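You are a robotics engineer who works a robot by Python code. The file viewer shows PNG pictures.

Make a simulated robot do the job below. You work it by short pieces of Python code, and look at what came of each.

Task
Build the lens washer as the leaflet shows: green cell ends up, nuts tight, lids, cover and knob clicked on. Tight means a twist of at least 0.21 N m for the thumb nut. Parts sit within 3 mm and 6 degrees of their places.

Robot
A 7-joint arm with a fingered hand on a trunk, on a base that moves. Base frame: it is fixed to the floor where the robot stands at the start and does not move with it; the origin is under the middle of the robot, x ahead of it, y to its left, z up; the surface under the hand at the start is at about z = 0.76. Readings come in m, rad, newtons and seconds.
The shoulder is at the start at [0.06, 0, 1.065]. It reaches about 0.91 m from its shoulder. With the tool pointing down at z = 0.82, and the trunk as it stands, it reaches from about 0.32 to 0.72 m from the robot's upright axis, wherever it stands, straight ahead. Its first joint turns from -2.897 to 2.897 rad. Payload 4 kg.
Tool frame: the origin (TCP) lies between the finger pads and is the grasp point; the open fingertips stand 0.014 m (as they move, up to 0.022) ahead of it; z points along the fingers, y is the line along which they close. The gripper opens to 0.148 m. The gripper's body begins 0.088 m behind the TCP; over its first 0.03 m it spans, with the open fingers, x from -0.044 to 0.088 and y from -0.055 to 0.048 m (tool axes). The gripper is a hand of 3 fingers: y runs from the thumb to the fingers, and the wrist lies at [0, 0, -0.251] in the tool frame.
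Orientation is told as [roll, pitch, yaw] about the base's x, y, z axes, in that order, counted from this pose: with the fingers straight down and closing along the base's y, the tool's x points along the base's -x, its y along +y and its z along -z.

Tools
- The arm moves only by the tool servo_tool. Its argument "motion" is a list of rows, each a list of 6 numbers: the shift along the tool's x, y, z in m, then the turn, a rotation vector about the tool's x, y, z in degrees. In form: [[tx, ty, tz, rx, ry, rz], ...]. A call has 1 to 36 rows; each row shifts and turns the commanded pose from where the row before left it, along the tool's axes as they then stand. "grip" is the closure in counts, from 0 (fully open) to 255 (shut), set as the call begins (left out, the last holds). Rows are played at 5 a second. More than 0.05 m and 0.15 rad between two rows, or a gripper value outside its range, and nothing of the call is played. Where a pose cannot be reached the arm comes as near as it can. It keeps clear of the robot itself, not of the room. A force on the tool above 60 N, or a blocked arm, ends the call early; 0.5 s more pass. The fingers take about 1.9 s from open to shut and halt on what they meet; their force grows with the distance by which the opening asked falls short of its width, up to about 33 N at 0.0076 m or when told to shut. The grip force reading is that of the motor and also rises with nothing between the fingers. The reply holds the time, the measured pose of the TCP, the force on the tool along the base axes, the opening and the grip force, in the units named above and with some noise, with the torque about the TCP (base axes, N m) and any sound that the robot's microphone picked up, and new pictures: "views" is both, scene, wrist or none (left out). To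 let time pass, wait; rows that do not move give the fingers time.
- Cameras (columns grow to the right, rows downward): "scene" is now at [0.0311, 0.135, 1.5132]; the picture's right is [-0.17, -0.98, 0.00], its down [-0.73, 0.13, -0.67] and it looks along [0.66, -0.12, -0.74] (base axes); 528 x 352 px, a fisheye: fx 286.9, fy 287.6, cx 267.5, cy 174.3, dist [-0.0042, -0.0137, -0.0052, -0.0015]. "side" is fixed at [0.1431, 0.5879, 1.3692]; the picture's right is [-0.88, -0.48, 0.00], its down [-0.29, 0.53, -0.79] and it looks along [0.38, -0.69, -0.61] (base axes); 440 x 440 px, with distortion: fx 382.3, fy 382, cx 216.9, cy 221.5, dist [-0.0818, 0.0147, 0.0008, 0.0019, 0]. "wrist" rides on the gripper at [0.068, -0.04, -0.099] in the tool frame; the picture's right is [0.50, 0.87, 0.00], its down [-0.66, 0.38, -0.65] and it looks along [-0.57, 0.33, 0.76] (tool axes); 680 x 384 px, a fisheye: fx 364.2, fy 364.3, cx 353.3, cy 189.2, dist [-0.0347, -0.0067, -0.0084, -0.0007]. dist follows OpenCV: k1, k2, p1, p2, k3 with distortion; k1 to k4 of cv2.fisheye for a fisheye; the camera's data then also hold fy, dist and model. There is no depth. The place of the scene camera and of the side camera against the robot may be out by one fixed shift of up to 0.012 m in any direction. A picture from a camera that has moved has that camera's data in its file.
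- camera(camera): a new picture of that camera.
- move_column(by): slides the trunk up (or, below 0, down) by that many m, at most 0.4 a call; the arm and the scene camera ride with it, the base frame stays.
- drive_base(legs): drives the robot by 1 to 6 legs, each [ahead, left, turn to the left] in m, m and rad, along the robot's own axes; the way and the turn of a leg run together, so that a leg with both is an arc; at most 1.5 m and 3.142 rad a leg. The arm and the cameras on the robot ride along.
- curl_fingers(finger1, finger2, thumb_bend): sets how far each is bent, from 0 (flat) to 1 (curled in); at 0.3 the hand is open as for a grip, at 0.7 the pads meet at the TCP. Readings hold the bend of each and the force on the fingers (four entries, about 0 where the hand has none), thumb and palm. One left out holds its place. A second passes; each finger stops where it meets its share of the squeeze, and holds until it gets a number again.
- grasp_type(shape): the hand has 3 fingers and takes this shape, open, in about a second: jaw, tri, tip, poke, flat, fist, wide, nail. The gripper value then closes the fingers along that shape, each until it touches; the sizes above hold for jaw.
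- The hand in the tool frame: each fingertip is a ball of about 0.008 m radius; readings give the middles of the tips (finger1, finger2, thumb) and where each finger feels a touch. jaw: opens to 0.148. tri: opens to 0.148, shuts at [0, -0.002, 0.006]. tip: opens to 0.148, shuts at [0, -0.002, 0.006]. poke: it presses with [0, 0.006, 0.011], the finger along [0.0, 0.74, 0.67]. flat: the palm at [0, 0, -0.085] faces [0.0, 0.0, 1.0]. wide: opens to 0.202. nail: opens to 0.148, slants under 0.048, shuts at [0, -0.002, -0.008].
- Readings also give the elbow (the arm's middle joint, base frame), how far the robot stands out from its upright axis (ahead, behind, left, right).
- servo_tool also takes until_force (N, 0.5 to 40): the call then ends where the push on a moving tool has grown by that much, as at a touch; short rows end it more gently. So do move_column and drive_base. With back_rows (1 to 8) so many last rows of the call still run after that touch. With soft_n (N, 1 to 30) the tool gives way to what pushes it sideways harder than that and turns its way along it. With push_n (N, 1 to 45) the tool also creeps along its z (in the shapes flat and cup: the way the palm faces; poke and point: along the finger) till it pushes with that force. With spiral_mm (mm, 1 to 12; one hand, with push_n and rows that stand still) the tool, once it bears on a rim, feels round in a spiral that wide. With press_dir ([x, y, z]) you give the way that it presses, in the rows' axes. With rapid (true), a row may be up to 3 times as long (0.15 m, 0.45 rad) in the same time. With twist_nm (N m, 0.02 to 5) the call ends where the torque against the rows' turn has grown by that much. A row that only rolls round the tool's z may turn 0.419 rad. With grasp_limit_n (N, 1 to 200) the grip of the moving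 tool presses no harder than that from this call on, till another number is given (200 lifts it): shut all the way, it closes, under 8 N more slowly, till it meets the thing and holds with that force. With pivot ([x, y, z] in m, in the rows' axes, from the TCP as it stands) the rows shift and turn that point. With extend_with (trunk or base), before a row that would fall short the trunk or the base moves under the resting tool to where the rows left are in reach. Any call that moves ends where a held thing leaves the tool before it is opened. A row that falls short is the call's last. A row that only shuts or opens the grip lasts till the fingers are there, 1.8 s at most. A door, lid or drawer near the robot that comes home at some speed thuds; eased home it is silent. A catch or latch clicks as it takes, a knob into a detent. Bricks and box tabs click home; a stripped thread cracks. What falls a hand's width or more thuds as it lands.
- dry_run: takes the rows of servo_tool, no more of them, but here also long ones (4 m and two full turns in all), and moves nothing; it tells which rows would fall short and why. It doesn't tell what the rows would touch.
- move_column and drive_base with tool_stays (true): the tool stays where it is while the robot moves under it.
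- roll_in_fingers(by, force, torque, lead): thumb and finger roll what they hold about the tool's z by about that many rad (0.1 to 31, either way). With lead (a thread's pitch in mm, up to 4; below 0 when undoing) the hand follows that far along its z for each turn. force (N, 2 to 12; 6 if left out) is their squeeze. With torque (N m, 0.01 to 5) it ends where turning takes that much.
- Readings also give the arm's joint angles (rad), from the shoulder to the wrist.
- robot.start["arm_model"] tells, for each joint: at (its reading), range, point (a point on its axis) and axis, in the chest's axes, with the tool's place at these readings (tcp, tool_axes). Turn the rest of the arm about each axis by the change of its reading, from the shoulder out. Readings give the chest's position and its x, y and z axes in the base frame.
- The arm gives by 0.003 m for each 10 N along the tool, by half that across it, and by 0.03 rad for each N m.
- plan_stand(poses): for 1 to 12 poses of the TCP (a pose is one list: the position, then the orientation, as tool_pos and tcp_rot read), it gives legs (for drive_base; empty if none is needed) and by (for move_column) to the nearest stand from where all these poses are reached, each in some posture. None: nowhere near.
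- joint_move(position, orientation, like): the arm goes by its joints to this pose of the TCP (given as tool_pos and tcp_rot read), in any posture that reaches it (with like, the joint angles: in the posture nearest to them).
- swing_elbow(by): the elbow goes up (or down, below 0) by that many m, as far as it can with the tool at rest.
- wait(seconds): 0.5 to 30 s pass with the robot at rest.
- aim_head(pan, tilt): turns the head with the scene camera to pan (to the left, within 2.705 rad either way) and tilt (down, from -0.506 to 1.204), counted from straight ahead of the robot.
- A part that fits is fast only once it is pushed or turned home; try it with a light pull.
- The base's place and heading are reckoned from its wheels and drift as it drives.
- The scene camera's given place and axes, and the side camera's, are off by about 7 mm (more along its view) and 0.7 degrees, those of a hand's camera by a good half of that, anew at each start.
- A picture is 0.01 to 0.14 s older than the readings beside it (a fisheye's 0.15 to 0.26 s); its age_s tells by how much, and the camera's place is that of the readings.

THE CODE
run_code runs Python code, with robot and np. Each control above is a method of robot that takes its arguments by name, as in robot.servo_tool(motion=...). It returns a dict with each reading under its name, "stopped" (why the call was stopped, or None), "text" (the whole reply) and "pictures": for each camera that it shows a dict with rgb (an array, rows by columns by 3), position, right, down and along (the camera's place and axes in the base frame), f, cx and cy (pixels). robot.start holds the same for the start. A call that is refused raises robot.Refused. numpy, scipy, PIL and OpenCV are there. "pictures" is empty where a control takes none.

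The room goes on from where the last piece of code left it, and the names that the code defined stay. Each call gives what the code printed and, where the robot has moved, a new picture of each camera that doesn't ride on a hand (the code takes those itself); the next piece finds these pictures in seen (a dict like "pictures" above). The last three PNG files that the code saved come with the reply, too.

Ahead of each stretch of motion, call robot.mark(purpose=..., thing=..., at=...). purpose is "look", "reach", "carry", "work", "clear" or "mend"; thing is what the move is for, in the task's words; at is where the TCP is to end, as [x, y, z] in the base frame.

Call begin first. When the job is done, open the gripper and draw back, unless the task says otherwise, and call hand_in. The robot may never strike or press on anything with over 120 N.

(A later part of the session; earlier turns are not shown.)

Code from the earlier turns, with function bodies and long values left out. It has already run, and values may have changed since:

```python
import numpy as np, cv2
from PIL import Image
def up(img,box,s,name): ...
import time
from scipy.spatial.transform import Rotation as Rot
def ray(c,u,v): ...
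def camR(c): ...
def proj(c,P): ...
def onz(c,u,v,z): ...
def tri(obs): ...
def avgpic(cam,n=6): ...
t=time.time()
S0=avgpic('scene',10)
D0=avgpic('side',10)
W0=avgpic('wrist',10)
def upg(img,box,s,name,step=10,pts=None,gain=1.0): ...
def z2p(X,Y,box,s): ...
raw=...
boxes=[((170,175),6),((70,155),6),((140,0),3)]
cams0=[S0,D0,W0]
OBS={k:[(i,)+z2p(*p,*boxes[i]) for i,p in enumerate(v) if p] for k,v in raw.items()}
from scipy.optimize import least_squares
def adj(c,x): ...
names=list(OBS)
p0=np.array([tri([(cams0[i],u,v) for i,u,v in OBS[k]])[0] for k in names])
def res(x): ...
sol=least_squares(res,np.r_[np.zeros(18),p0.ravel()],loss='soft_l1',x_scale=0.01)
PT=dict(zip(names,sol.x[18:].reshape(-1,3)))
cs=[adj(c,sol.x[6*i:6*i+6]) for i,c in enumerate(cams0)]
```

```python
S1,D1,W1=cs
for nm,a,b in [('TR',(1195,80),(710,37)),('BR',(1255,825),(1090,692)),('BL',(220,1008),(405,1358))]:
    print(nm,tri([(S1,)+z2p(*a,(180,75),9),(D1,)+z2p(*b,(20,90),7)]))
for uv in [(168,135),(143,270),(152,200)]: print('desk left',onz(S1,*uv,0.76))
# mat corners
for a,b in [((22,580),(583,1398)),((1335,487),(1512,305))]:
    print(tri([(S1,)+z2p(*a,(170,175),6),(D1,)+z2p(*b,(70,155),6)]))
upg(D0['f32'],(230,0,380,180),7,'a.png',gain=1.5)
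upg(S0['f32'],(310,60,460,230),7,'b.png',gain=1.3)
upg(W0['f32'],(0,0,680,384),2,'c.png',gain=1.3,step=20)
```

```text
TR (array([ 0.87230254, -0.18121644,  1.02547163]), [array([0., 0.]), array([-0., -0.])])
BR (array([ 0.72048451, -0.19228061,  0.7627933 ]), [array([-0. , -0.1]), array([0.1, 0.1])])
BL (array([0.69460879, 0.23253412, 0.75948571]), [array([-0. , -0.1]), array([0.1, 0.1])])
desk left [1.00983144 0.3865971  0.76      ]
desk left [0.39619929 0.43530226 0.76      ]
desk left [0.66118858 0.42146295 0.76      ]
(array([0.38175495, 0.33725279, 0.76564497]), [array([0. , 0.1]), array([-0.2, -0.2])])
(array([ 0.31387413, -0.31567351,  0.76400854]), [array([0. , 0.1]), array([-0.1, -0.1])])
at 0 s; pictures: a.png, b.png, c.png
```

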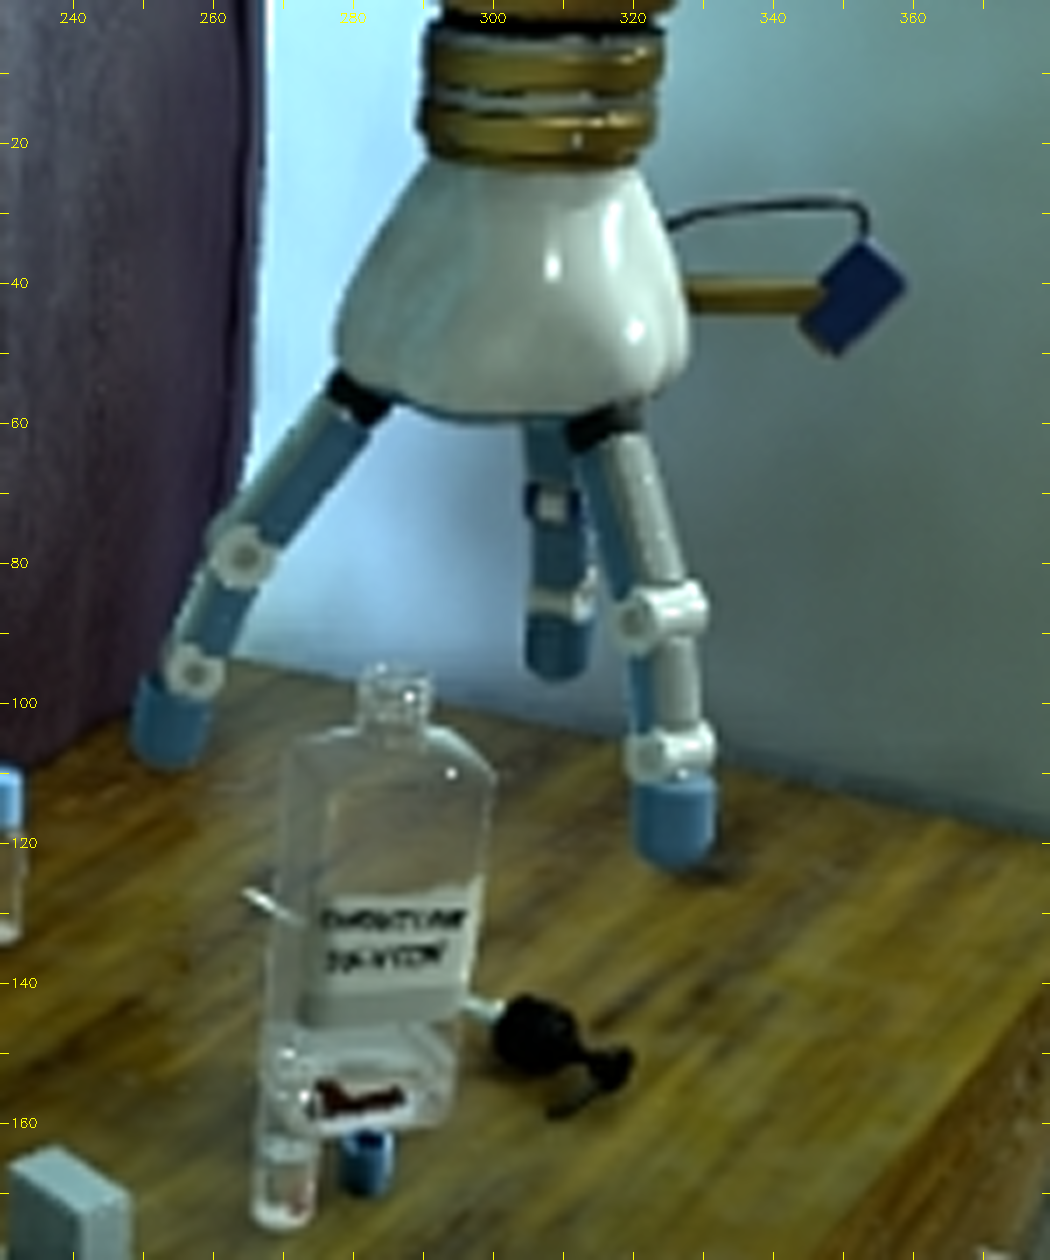

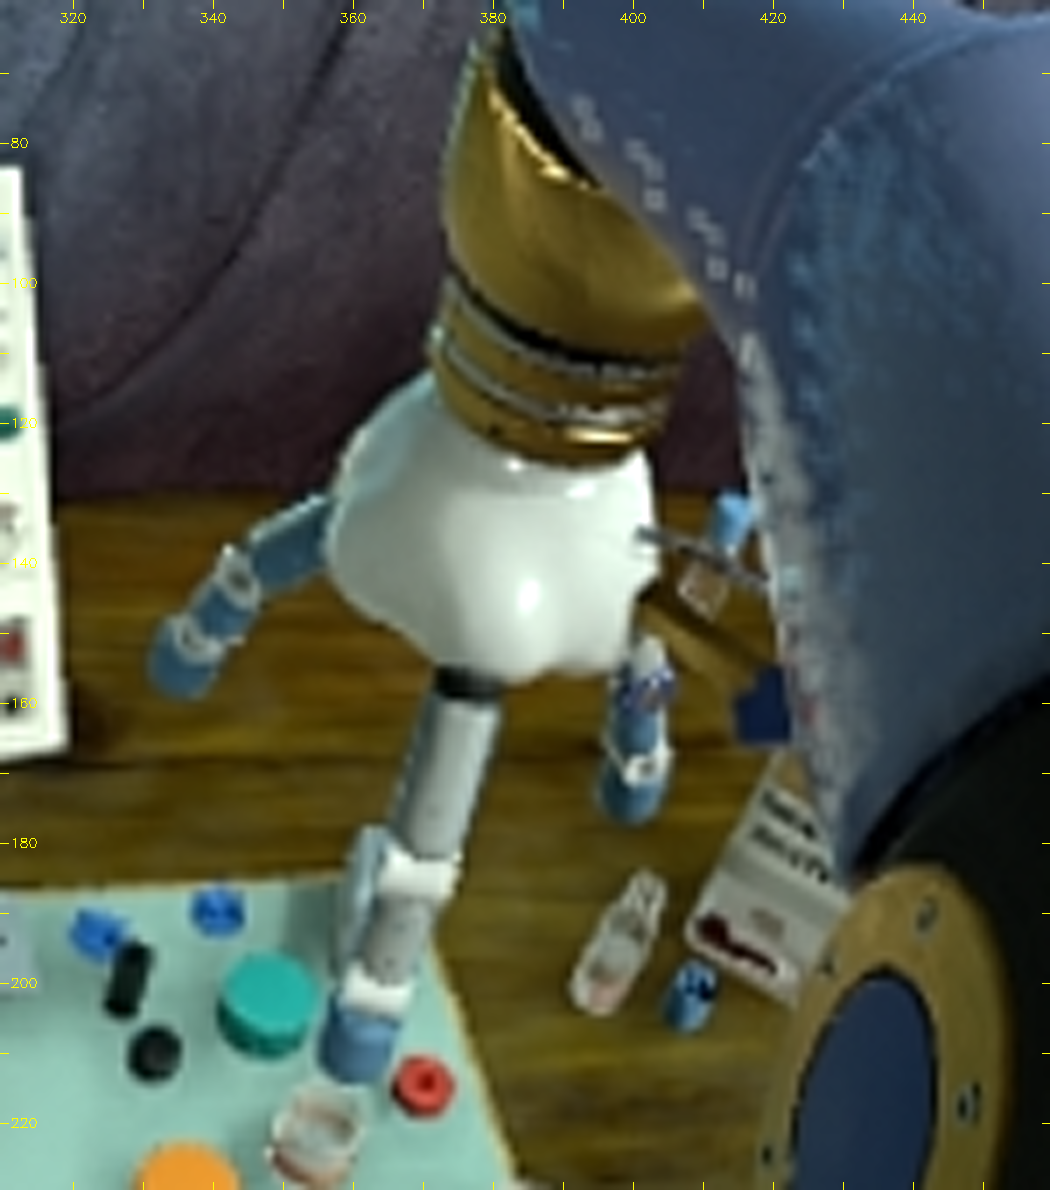

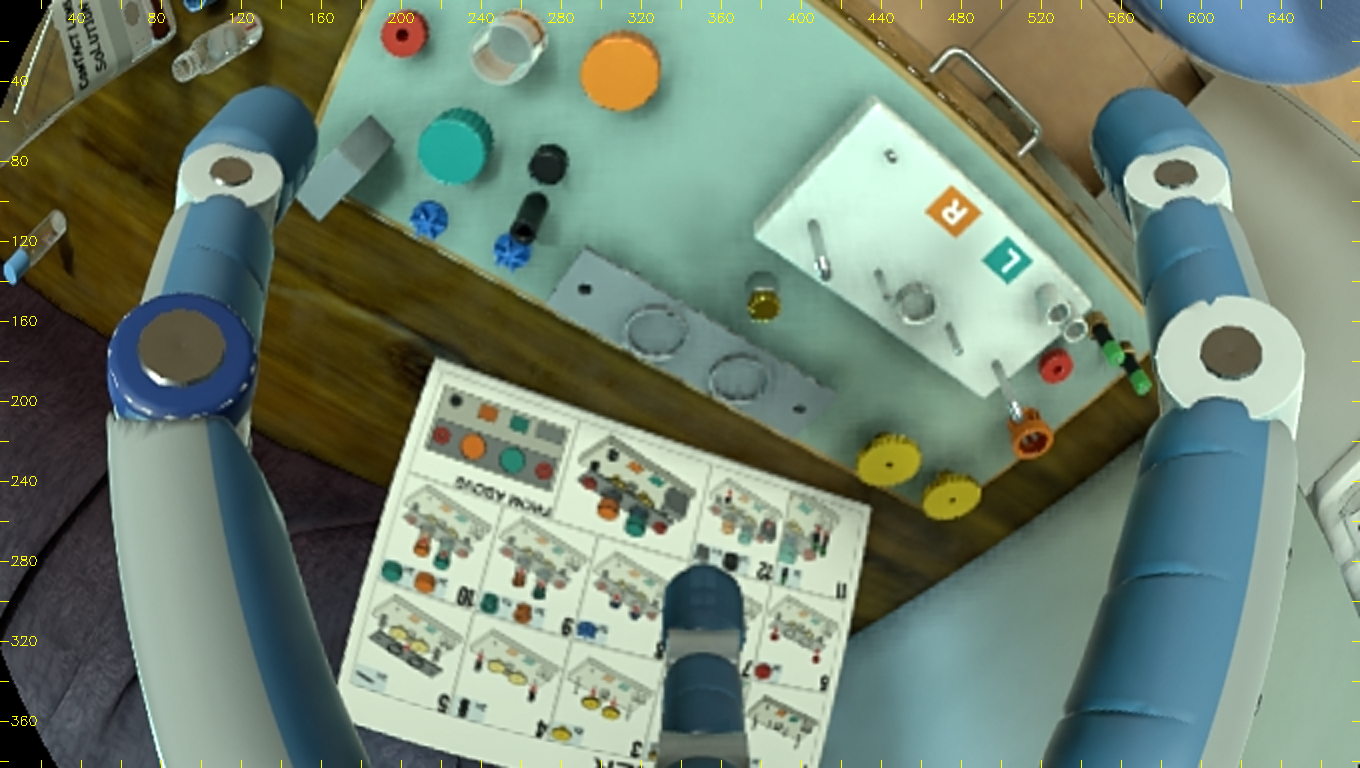

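```python
R0=np.diag([-1.,1,-1])
def Ryaw(deg): return Rot.from_euler('z',deg,degrees=True).as_matrix()@R0
def Rrpy(rpy): return Rot.from_euler('xyz',rpy).as_matrix()@R0
def yawof(R): return np.degrees(Rot.from_matrix(R@R0.T).as_euler('xyz')[2])
CMD={'p':np.array([0.3714,-0.137,1.1035]),'R':Ryaw(0)}
LOG=[]; PICS=[]
def rows_from(poses,p=None,R=None):
    p=CMD['p'].copy() if p is None else p; R=CMD['R'].copy() if R is None else R
    rows=[]
    for q,Q in poses:
        rows.append([float(a) for a in np.r_[R.T@(q-p),np.degrees(Rot.from_matrix(R.T@Q).as_rotvec())]]); p,R=q,Q
    return rows
def plan(wps,v=0.04,w=0.14,blend=0.02,nmin=2):
    # wps: list of (pos, yaw_deg or R); smooth path with rounded corners
    Ps=[CMD['p'].copy()]+[np.array(a[0],float) for a in wps]
    Rs=[CMD['R']]+[a[1] if np.ndim(a[1])==2 else Ryaw(a[1]) for a in wps]
    rv=[np.zeros(3)]
    y0=yawof(Rs[0]); ys=[y0]; tl=[Rot.from_matrix(Ryaw(y0).T@Rs[0]).as_rotvec()]
    for a,Rk in zip(wps,Rs[1:]):
        y=yawof(Rk); y+=360*np.round((ys[-1]-y)/360)
        ys.append(y); tl.append(Rot.from_matrix(Ryaw(y).T@Rk).as_rotvec())
    Q=np.c_[np.array(Ps),np.radians(ys)*v/w,np.array(tl)*v/w]
    pts=[Q[0]]
    for i in range(1,len(Q)-1):
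        a,b,c=Q[i-1],Q[i],Q[i+1]
        la,lc=np.linalg.norm(b-a),np.linalg.norm(c-b)
        da=min(blend,la*0.5); dc=min(blend,lc*0.5)
        A=b+(a-b)*da/max(la,1e-9); C=b+(c-b)*dc/max(lc,1e-9)
        for t in np.linspace(0,1,12): pts.append((1-t)**2*A+2*t*(1-t)*b+t*t*C)
    pts.append(Q[-1]); pts=np.array(pts)
    d=np.diff(pts,axis=0)
    ds=np.maximum(np.linalg.norm(d[:,:3],axis=1),np.linalg.norm(d[:,3:],axis=1))+1e-9
    s=np.r_[0,np.cumsum(ds)]; L=s[-1]
    n=nmin
    while True:
        k=np.arange(n); prof=np.minimum(np.minimum((k+1)/2.5,(n-k)/3.5),1.0)
        st=prof/prof.sum()*L
        if st.max()<=v: break
        n+=1
    ss=np.cumsum(st)
    out=np.array([np.interp(ss,s,pts[:,j]) for j in range(7)]).T
    return [(o[:3],Ryaw(np.degrees(o[3]*w/v))@Rot.from_rotvec(o[4:]*w/v).as_matrix()) for o in out]
def show(r,extra=True):
    print('t',r['clock'],'pos',r['tool_pos'],'rot',np.round(np.degrees(r['tcp_rot']),1).tolist(),'F',r['force'],'T',r['torque'],'w',r['gripper_width'],'ff',r['finger_force'],'stop',r['stopped'])
    known=('clock','tool_pos','tcp_rot','force:','torque:','gripper_width','finger_force','shape','bend','joint angles','elbow','trunk','robot x','stands out','chest','head pan','finger forces','fingertips')
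    for l in r['text'].split('\n'):
        if not l.startswith(known): print('   |',l)
    if extra: print('   tips',r['fingertips'],'ffs',r['finger forces'],'j7',r['joint angles'][6])
LAST={}
def servo(poses,quiet=False,**kw):
    rows=rows_from(poses)
    r=robot.servo_tool(motion=rows,**kw)
    CMD['p'],CMD['R']=poses[-1][0].copy(),poses[-1][1].copy()
    LAST['r']=r; LOG.append(r)
    if r['stopped']:
        CMD['p']=np.array(r['tool_pos']); CMD['R']=Rrpy(r['tcp_rot'])
    if not quiet: show(r)
    return r
def go(wps,v=0.04,w=0.14,blend=0.02,nmin=2,**kw): return servo(plan(wps,v,w,blend,nmin),**kw)
def wpic(n=3,tag=''):
    c=avgpic('wrist',n); c['tag']=tag; c['r']=LAST.get('r'); c['cmd']=(CMD['p'].copy(),CMD['R'].copy()); PICS.append(c); return c
W0['r']=robot.start; W0['tag']='start'; W0['cmd']=(CMD['p'].copy(),CMD['R'].copy()); PICS.append(W0)
robot.mark(purpose='reach',thing='motor',at=[0.5285,0.0,0.795])
r=go([((0.515,-0.005,0.95),-10)],grip=180)
c=wpic(4,'motor_hi')
print(r['text']); print(c['position'],c['right'],c['down'],c['along'])
upg(c['f32'],(0,0,680,384),2,'a.png',gain=1.2,step=20)
```

```text
t 2.3 pos [0.5157, -0.0038, 0.9485] rot [-0.3, 0.1, -10.0] F [0.1, 0.2, 0.4] T [0.0, 0.02, 0.04] w 0.0419 ff 0.1 stop None
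   | joints allow a turn about the tool's z of: [5.236, -2.443]
   tips [[0.0188, 0.0105, 0.0039], [-0.0193, 0.011, 0.0039], [0.0001, -0.0279, 0.0045]] ffs [0.1, 0.1, 0.0, 0.0, 0.0, 0.0] j7 -1.475
clock: 2.3
tool_pos: [0.5157, -0.0038, 0.9485]
tcp_rot: [-0.005, 0.002, -0.174]
force: [0.1, 0.2, 0.4]
torque: [0.0, 0.02, 0.04]
gripper_width: 0.0419
finger_force: 0.1
shape: jaw
bend: [0.63, 0.63, 0.58]
finger forces: [0.1, 0.1, 0.0, 0.0, 0.0, 0.0]
fingertips: [[0.0188, 0.0105, 0.0039], [-0.0193, 0.011, 0.0039], [0.0001, -0.0279, 0.0045]]
joint angles: [-0.131, 0.424, -0.175, 1.77, 0.084, 0.956, -1.475]
elbow: [0.2314, 0.0159, 1.3567]
joints allow a turn about the tool's z of: [5.236, -2.443]
trunk travel left (down, up): [-0.5, 0.09]
robot x, y, heading: [-0.0007, 0.0018, -0.002]
stands out: [0.58, 0.285, 0.325, 0.261]
chest position: [0.0008, -0.0014, 1.0657]
chest axes: [[1.0, 0.0, -0.0001], [0.0, 1.0, -0.0001], [0.0001, 0.0001, 1.0]]
head pan, tilt: [-0.175, 0.834]
[ 0.4411 -0.0299  1.0474] [-0.3454  0.9384 -0.0027] [0.7119 0.2637 0.6509] [ 0.6115  0.2229 -0.7591]
at 2 s; pictures: scene, side, a.png
```

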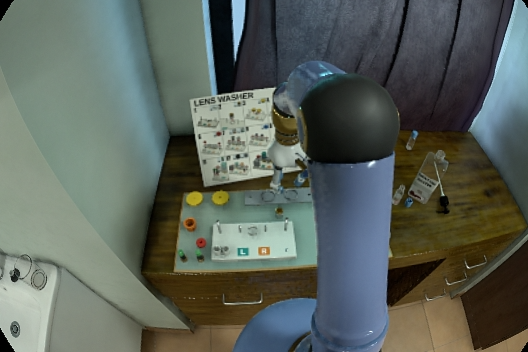

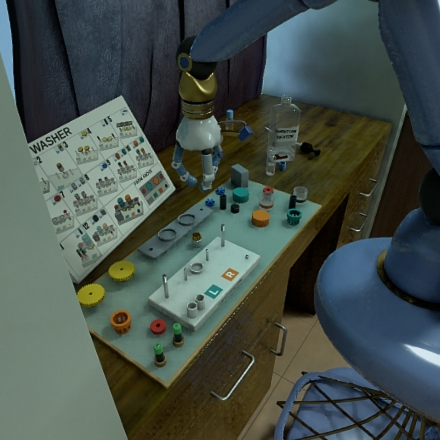

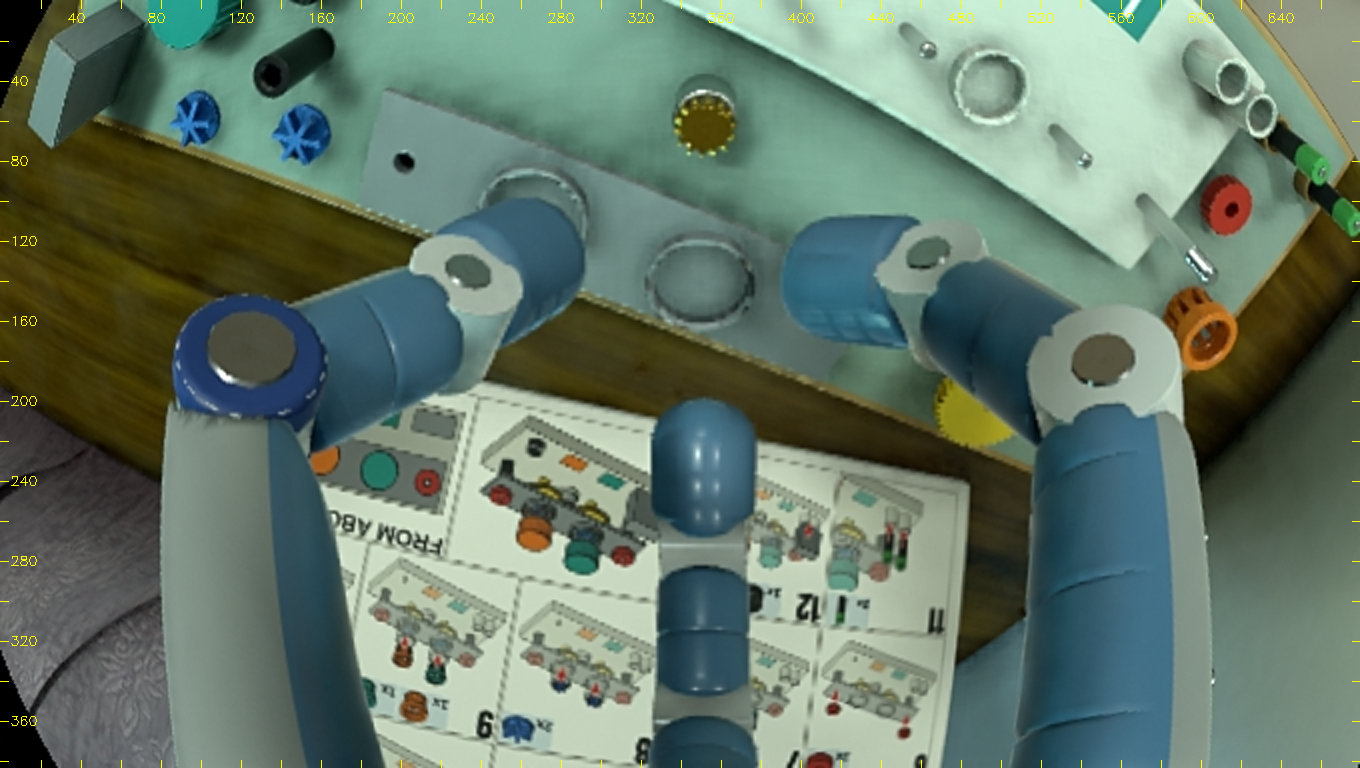

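```python
c=PICS[-1]
def toolpose_r(r): return np.array(r['tool_pos']),Rrpy(r['tcp_rot'])
for c in PICS:
    p,R=toolpose_r(c['r'])
    print('cam in tool',np.round(R.T@(c['position']-p),4),np.round((R.T@camR(c)).T,3).tolist())
c=PICS[-1]; p,R=toolpose_r(c['r'])
def sphere_pts(ctr,rad,cam,n=40):
    d=ctr-cam['position']; d/=np.linalg.norm(d); a=np.cross(d,[0,0,1.]); a/=np.linalg.norm(a); b=np.cross(d,a)
    t=np.linspace(0,2*np.pi,n); return ctr+rad*(np.outer(np.cos(t),a)+np.outer(np.sin(t),b))
pts=np.vstack([proj(c,sphere_pts(p+R@np.array(t),0.008,c)) for t in c['r']['fingertips']]+[proj(c,p)[None]])
upg(c['f32'],(150,0,550,300),3,'a.png',gain=1.2,step=20,pts=pts)
D=avgpic('side',4)
D.update({k:D1[k] for k in ('position','right','down','along')})
pts=np.vstack([proj(D,sphere_pts(p+R@np.array(t),0.008,D,16)) for t in c['r']['fingertips']]+[proj(D,p)[None]])
upg(D['f32'],(160,100,270,210),10,'b.png',gain=1.5,pts=pts)
upg(c['f32'][::-1,::-1],(180,0,540,200),4,'c.png',gain=1.2,step=0)
```

```text
cam in tool [ 0.0696 -0.0409 -0.0992] [[0.5, 0.866, -0.001], [-0.656, 0.378, -0.653], [-0.565, 0.327, 0.757]]
cam in tool [ 0.0692 -0.0391 -0.0986] [[0.503, 0.865, -0.001], [-0.654, 0.38, -0.654], [-0.565, 0.329, 0.756]]
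at 2 s; pictures: a.png, b.png, c.png
```

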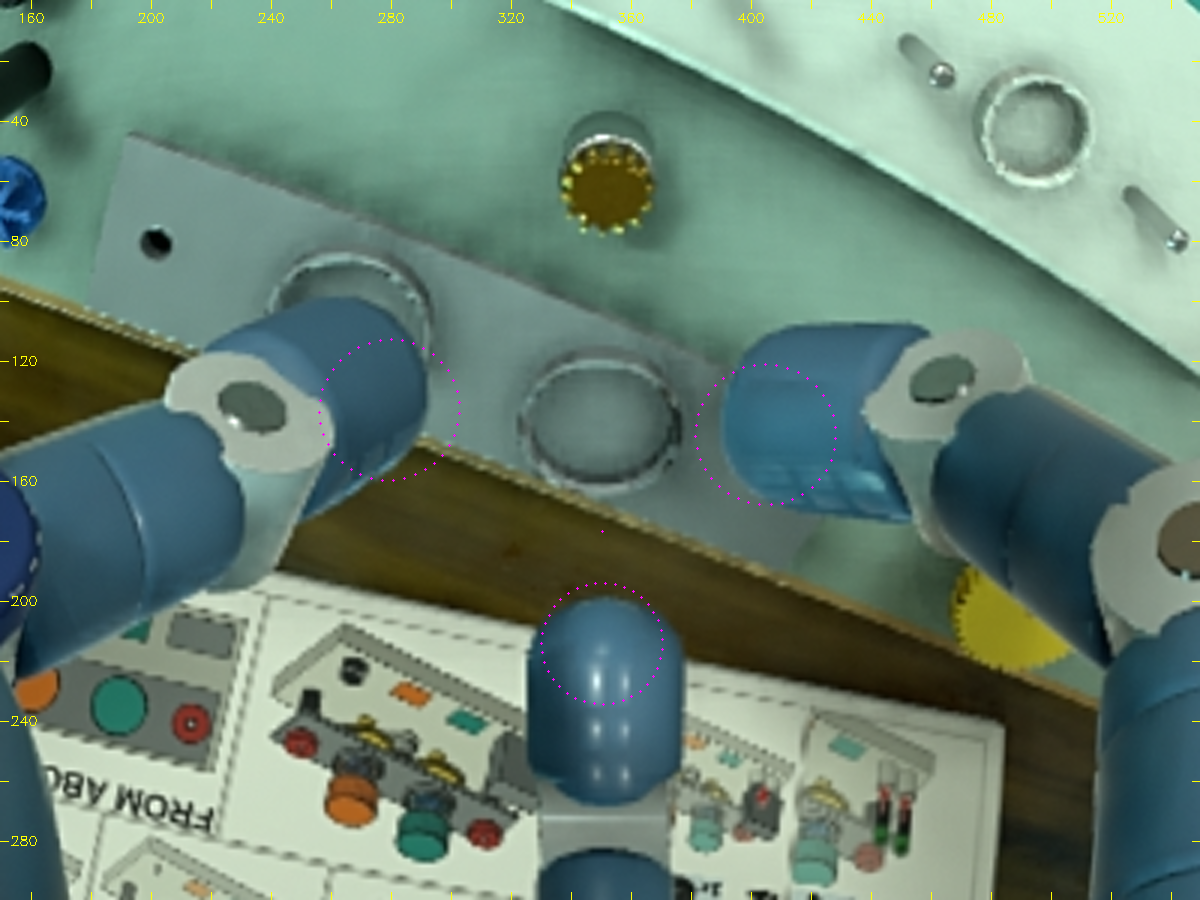

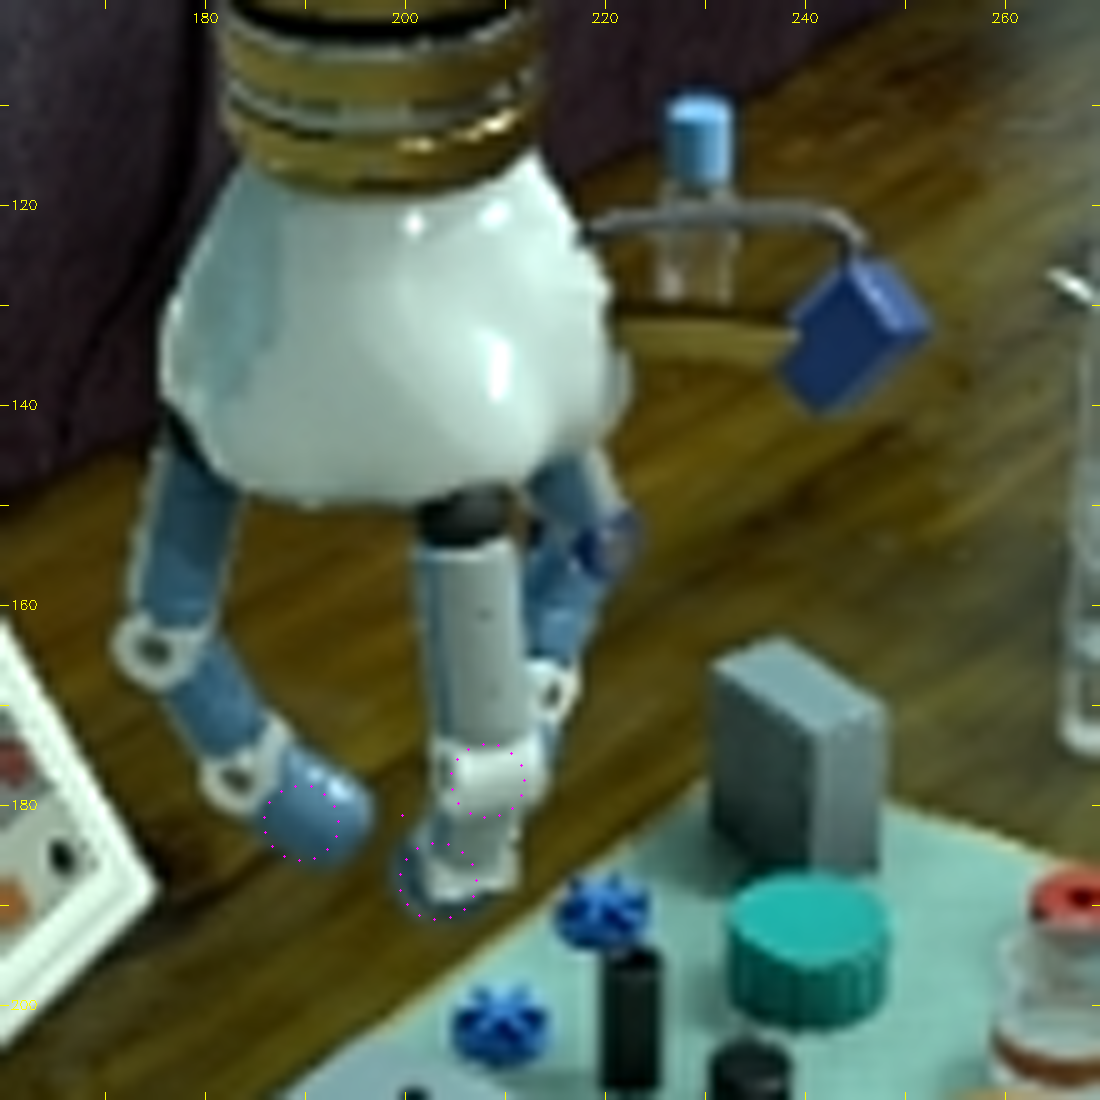

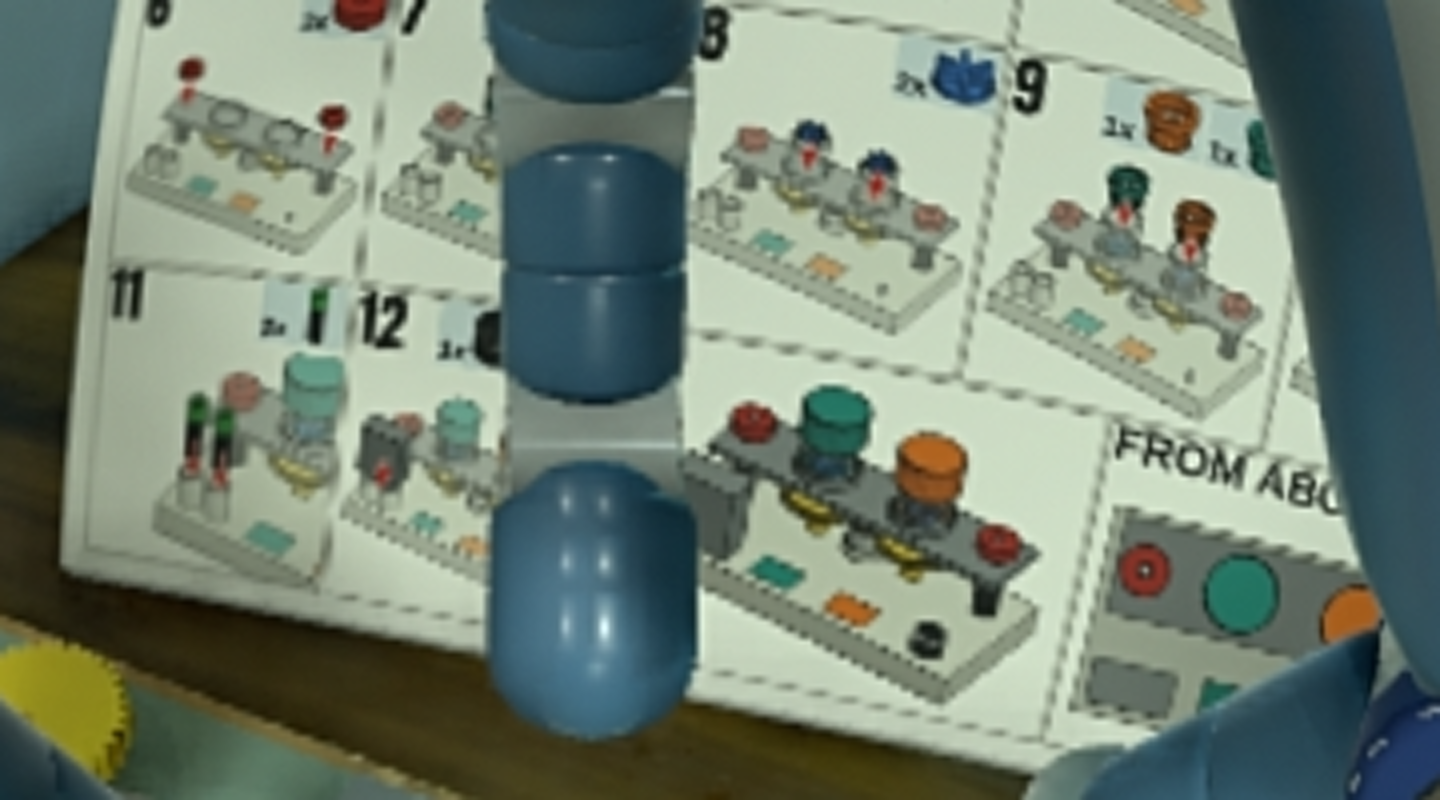

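```python
Mp=np.array([0.0684,-0.0395,-0.099])
_al=np.array([-0.566,0.3265,0.757]); _al/=np.linalg.norm(_al); _ri=np.array([0.5,0.866,0]); _ri-=_al*(_ri@_al); _ri/=np.linalg.norm(_ri)
MR=np.array([_ri,np.cross(_al,_ri),_al]).T
def toolpose(c):
    R=camR(c)@MR.T; return c['position']-R@Mp,R
def tp_show(c):
    p,R=toolpose(c); print('tool(cam)',np.round(p,4),np.round(np.degrees(Rot.from_matrix(R@R0.T).as_euler('xyz')),2),'cmd',np.round(c['cmd'][0],4),round(yawof(c['cmd'][1]),2))
r=go([((0.5285,0.0,0.845),-10)],v=0.03)
c=wpic(4,'motor_lo')
for k in PICS: tp_show(k)
p,R=toolpose(c)
pts=np.vstack([proj(c,sphere_pts(p+R@np.array(t),0.008,c)) for t in c['r']['fingertips']]+[proj(c,p)[None]])
upg(c['f32'],(0,0,680,384),2,'a.png',gain=1.2,step=20,pts=pts)
upg(c['f32'],(280,50,430,200),7,'b.png',gain=1.3)
```

```text
t 4.0 pos [0.5288, -0.0006, 0.8453] rot [-0.3, 0.0, -10.0] F [-0.3, -0.6, 0.7] T [-0.01, -0.01, -0.02] w 0.0434 ff 0.2 stop None
   | joints allow a turn about the tool's z of: [5.236, -2.443]
   tips [[0.0245, 0.015, 0.0066], [-0.0252, 0.0145, 0.0063], [-0.0001, -0.0303, 0.0062]] ffs [0.0, 0.0, 0.0, 0.0, 0.1, 0.0] j7 -1.489
tool(cam) [ 0.3705 -0.137   1.1033] [-0.01 -0.    0.01] cmd [ 0.3714 -0.137   1.1035] 0.0
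tool(cam) [ 0.515  -0.0029  0.9481] [-0.22  0.09 -9.79] cmd [ 0.515 -0.005  0.95 ] -10.0
tool(cam) [5.295e-01 8.000e-04 8.448e-01] [-0.11 -0.03 -9.93] cmd [0.5285 0.     0.845 ] -10.0
at 4 s; pictures: scene, side, a.png, b.png
```

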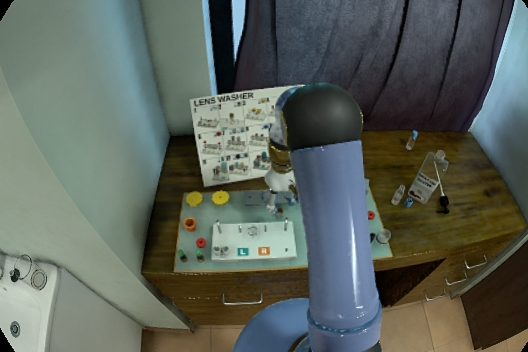

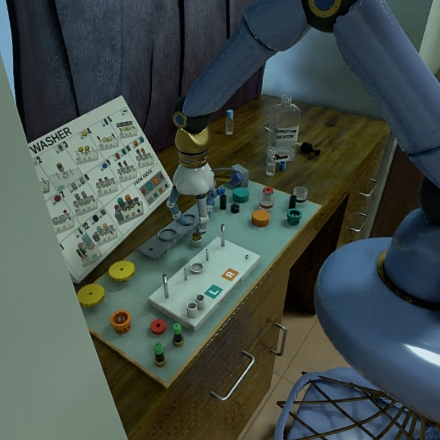

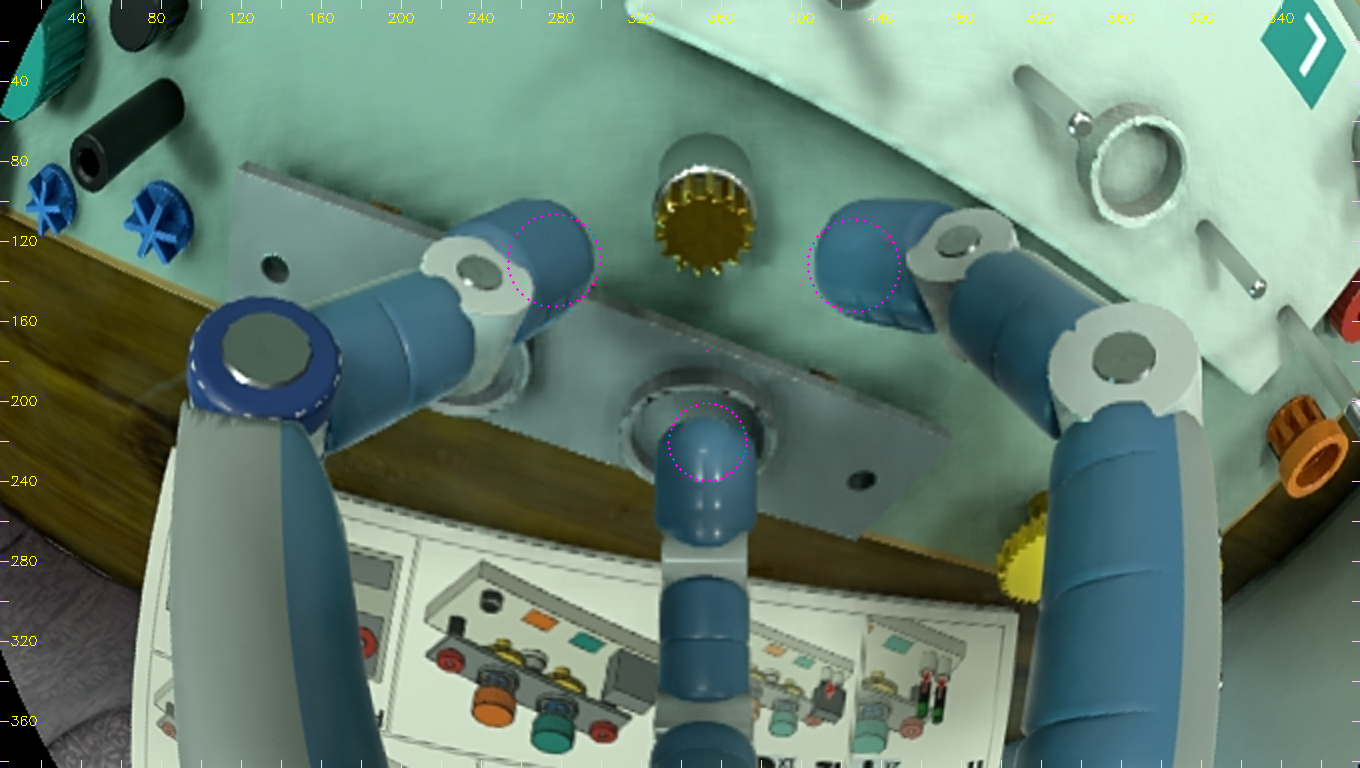

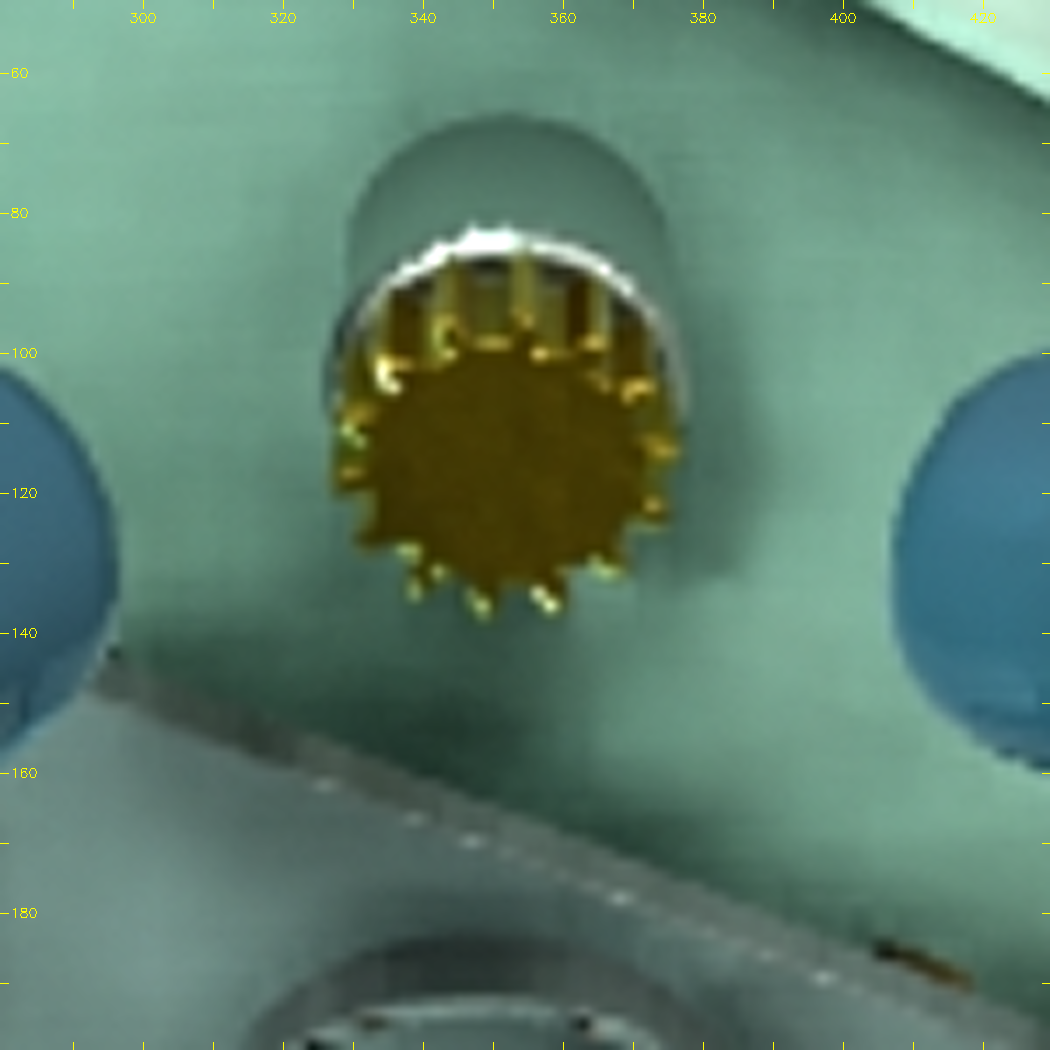

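```python
from scipy.ndimage import map_coordinates
HE=np.zeros(6)   # hand-eye correction, in tool axes
def wcam(c,he=None,dp=None):
    he=HE if he is None else he
    p,R=toolpose(c)
    if dp is not None: p=p+dp[:3]; R=Rot.from_rotvec(dp[3:]).as_matrix()@R
    o={k:c[k] for k in ('f','fy','cx','cy','dist','model')}
    Rm=R@Rot.from_rotvec(he[3:]).as_matrix()@MR
    o['position']=p+R@(Mp+he[:3]); o['right'],o['down'],o['along']=Rm.T
    o['f32']=c.get('f32'); return o
def circ(ctr,r,n=60,a0=0,a1=360):
    t=np.radians(np.linspace(a0,a1,n,endpoint=False)); return np.asarray(ctr)+r*np.c_[np.cos(t),np.sin(t),0*t]
def montage(cam,items,name,half=20,s=6,cols=6,gain=1.25):
    tiles=[]
    for nm,P,extra in items:
        u,v=proj(cam,P); H,W=cam['f32'].shape[:2]
        x0,y0=int(round(u))-half,int(round(v))-half
        pad=cv2.copyMakeBorder(cam['f32'],100,100,100,100,cv2.BORDER_CONSTANT)
        t=pad[y0+100:y0+100+2*half,x0+100:x0+100+2*half]
        t=cv2.resize(np.clip(t*gain,0,255).astype(np.uint8),None,fx=s,fy=s,interpolation=cv2.INTER_CUBIC).copy()
        f=lambda q:(int(round((q[0]-x0+.5)*s-.5)),int(round((q[1]-y0+.5)*s-.5)))
        cv2.drawMarker(t,f((u,v)),(255,0,255),cv2.MARKER_CROSS,9,1)
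        if extra is not None:
            for q in proj(cam,extra): cv2.circle(t,f(q),0,(255,0,255),-1); cv2.circle(t,f(q),1,(255,0,255),-1)
        cv2.putText(t,nm,(3,13),cv2.FONT_HERSHEY_SIMPLEX,0.45,(255,255,0),1)
        cv2.rectangle(t,(0,0),(t.shape[1]-1,t.shape[0]-1),(0,0,0),1); tiles.append(t)
    while len(tiles)%cols: tiles.append(np.zeros_like(tiles[0]))
    Image.fromarray(np.vstack([np.hstack(tiles[i:i+cols]) for i in range(0,len(tiles),cols)])).save(name)
def vis(cam,P,m=4):
    u,v=proj(cam,P); H,W=cam['f32'].shape[:2]; return m<u<W-m and m<v<H-m
upg(PICS[1]['f32'],(0,0,400,180),4,'a.png',gain=1.3)
upg(PICS[1]['f32'],(420,0,680,200),5,'b.png',gain=1.2)
upg(PICS[2]['f32'],(400,0,680,260),5,'c.png',gain=1.2)
```

```text
at 4 s; pictures: a.png, b.png, c.png
```

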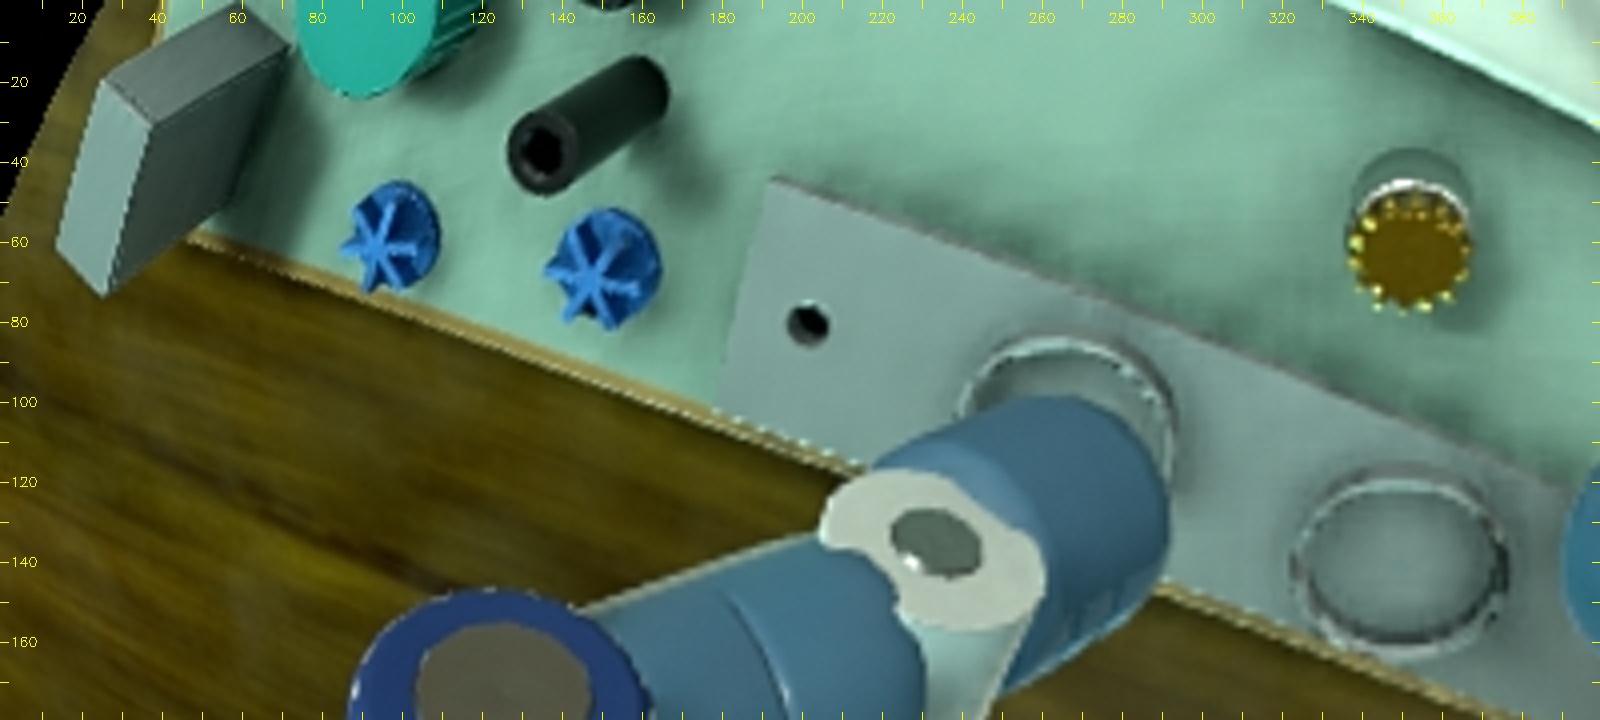

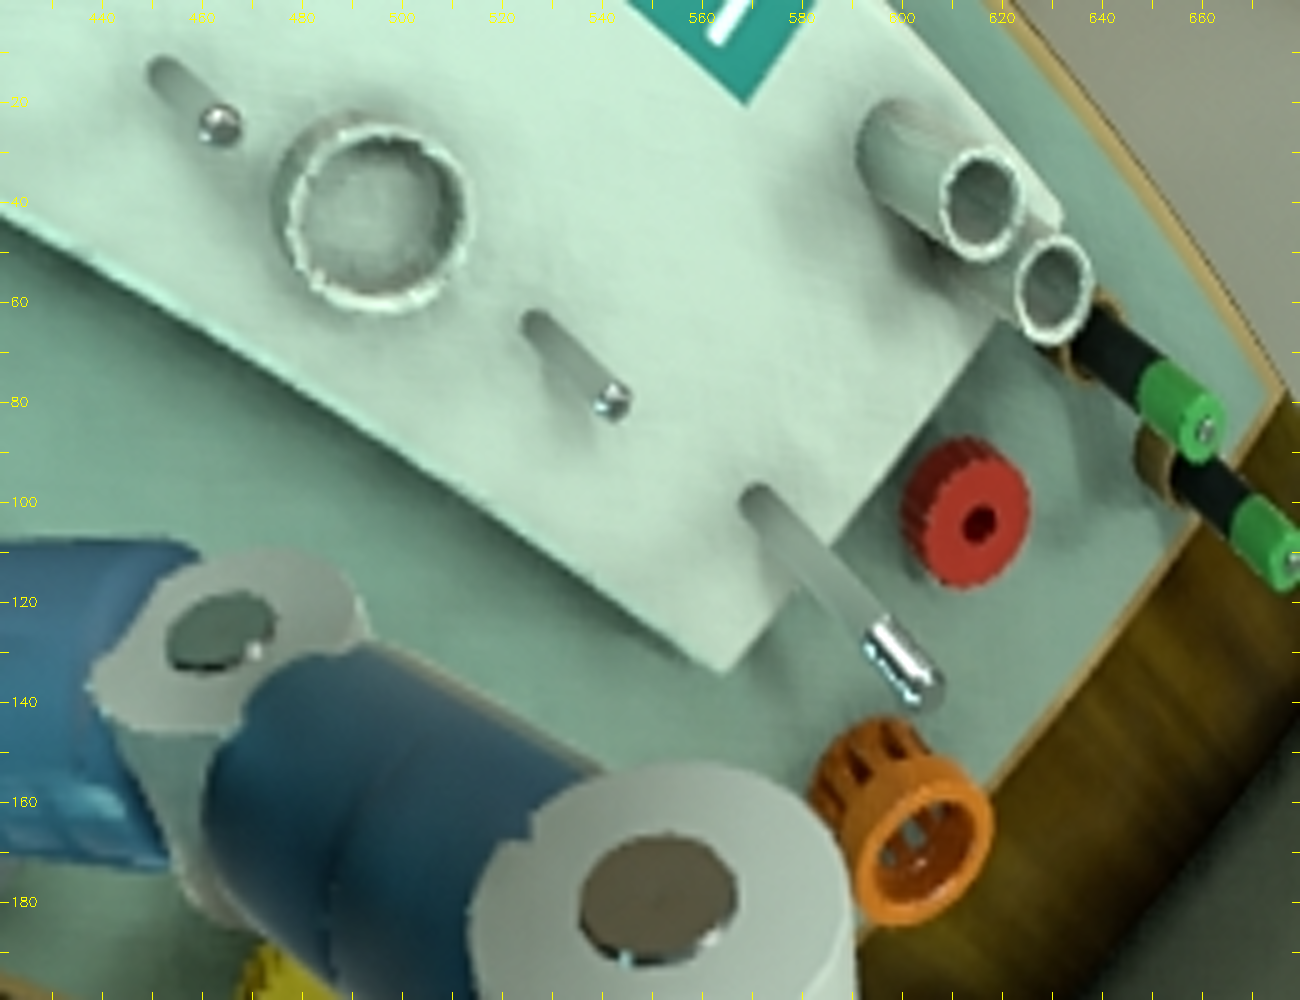

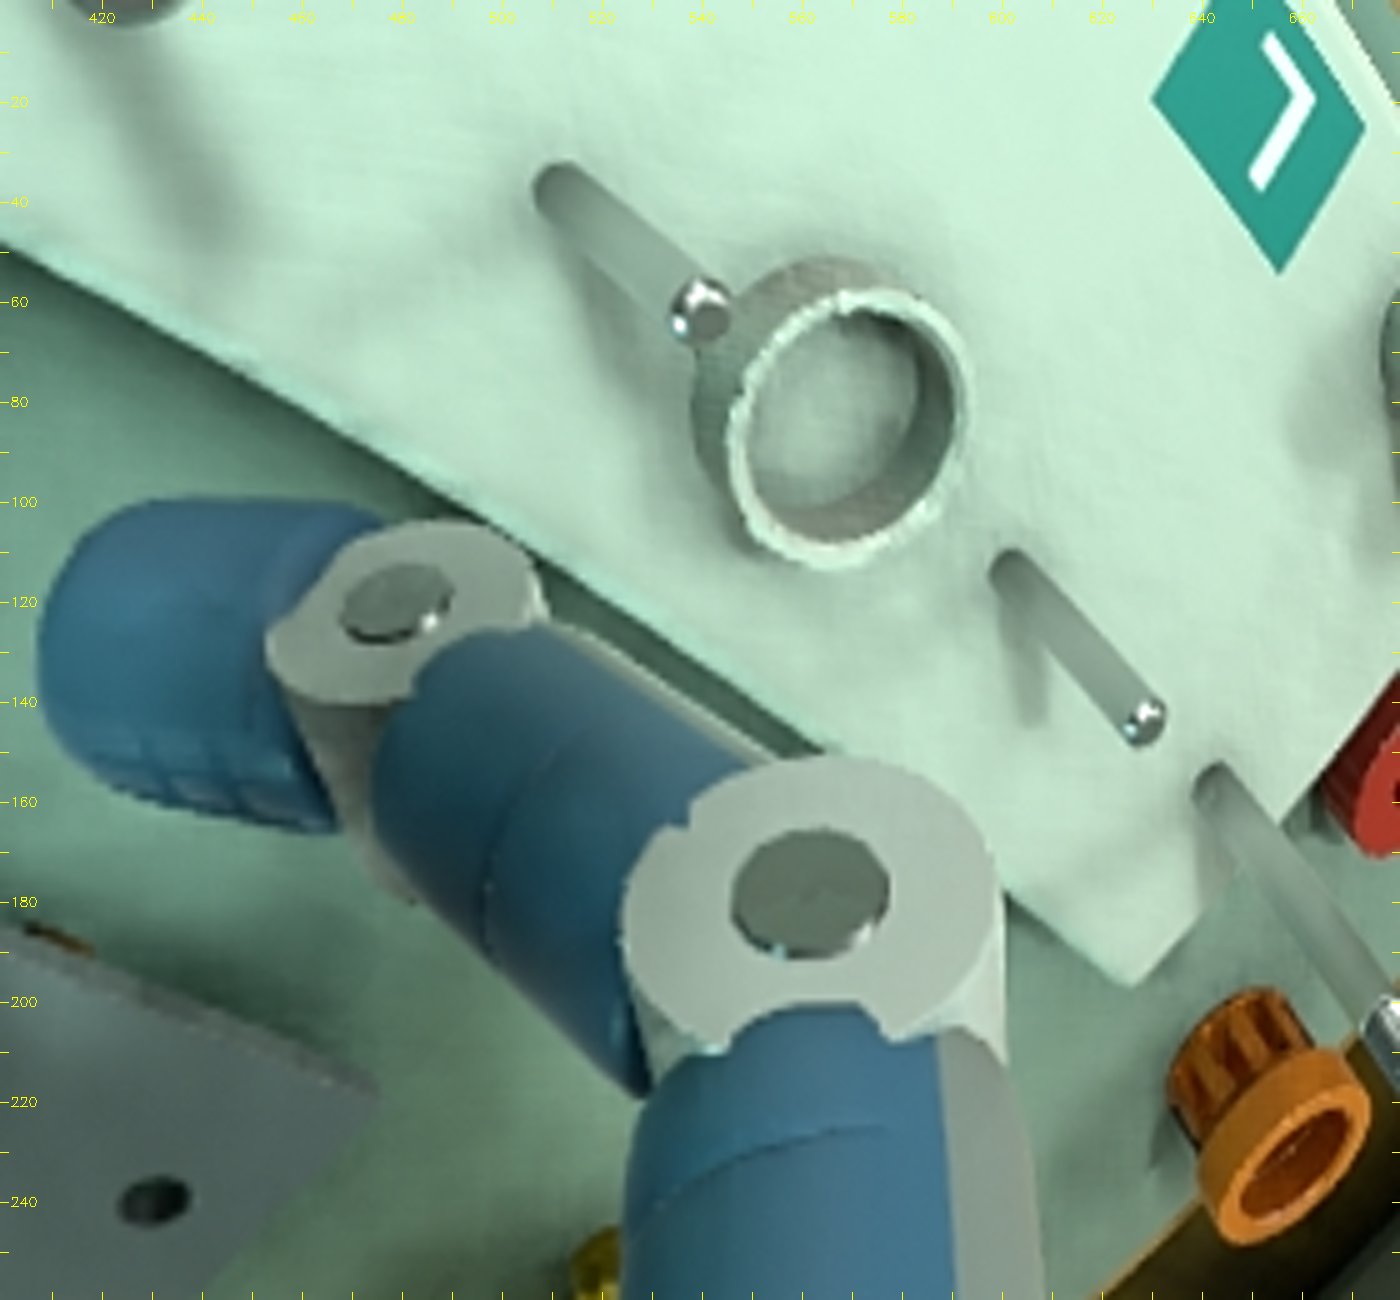

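```python
upg(PICS[2]['f32'],(0,0,220,170),6,'a.png',gain=1.4)
```

```text
at 4 s; pictures: a.png
```

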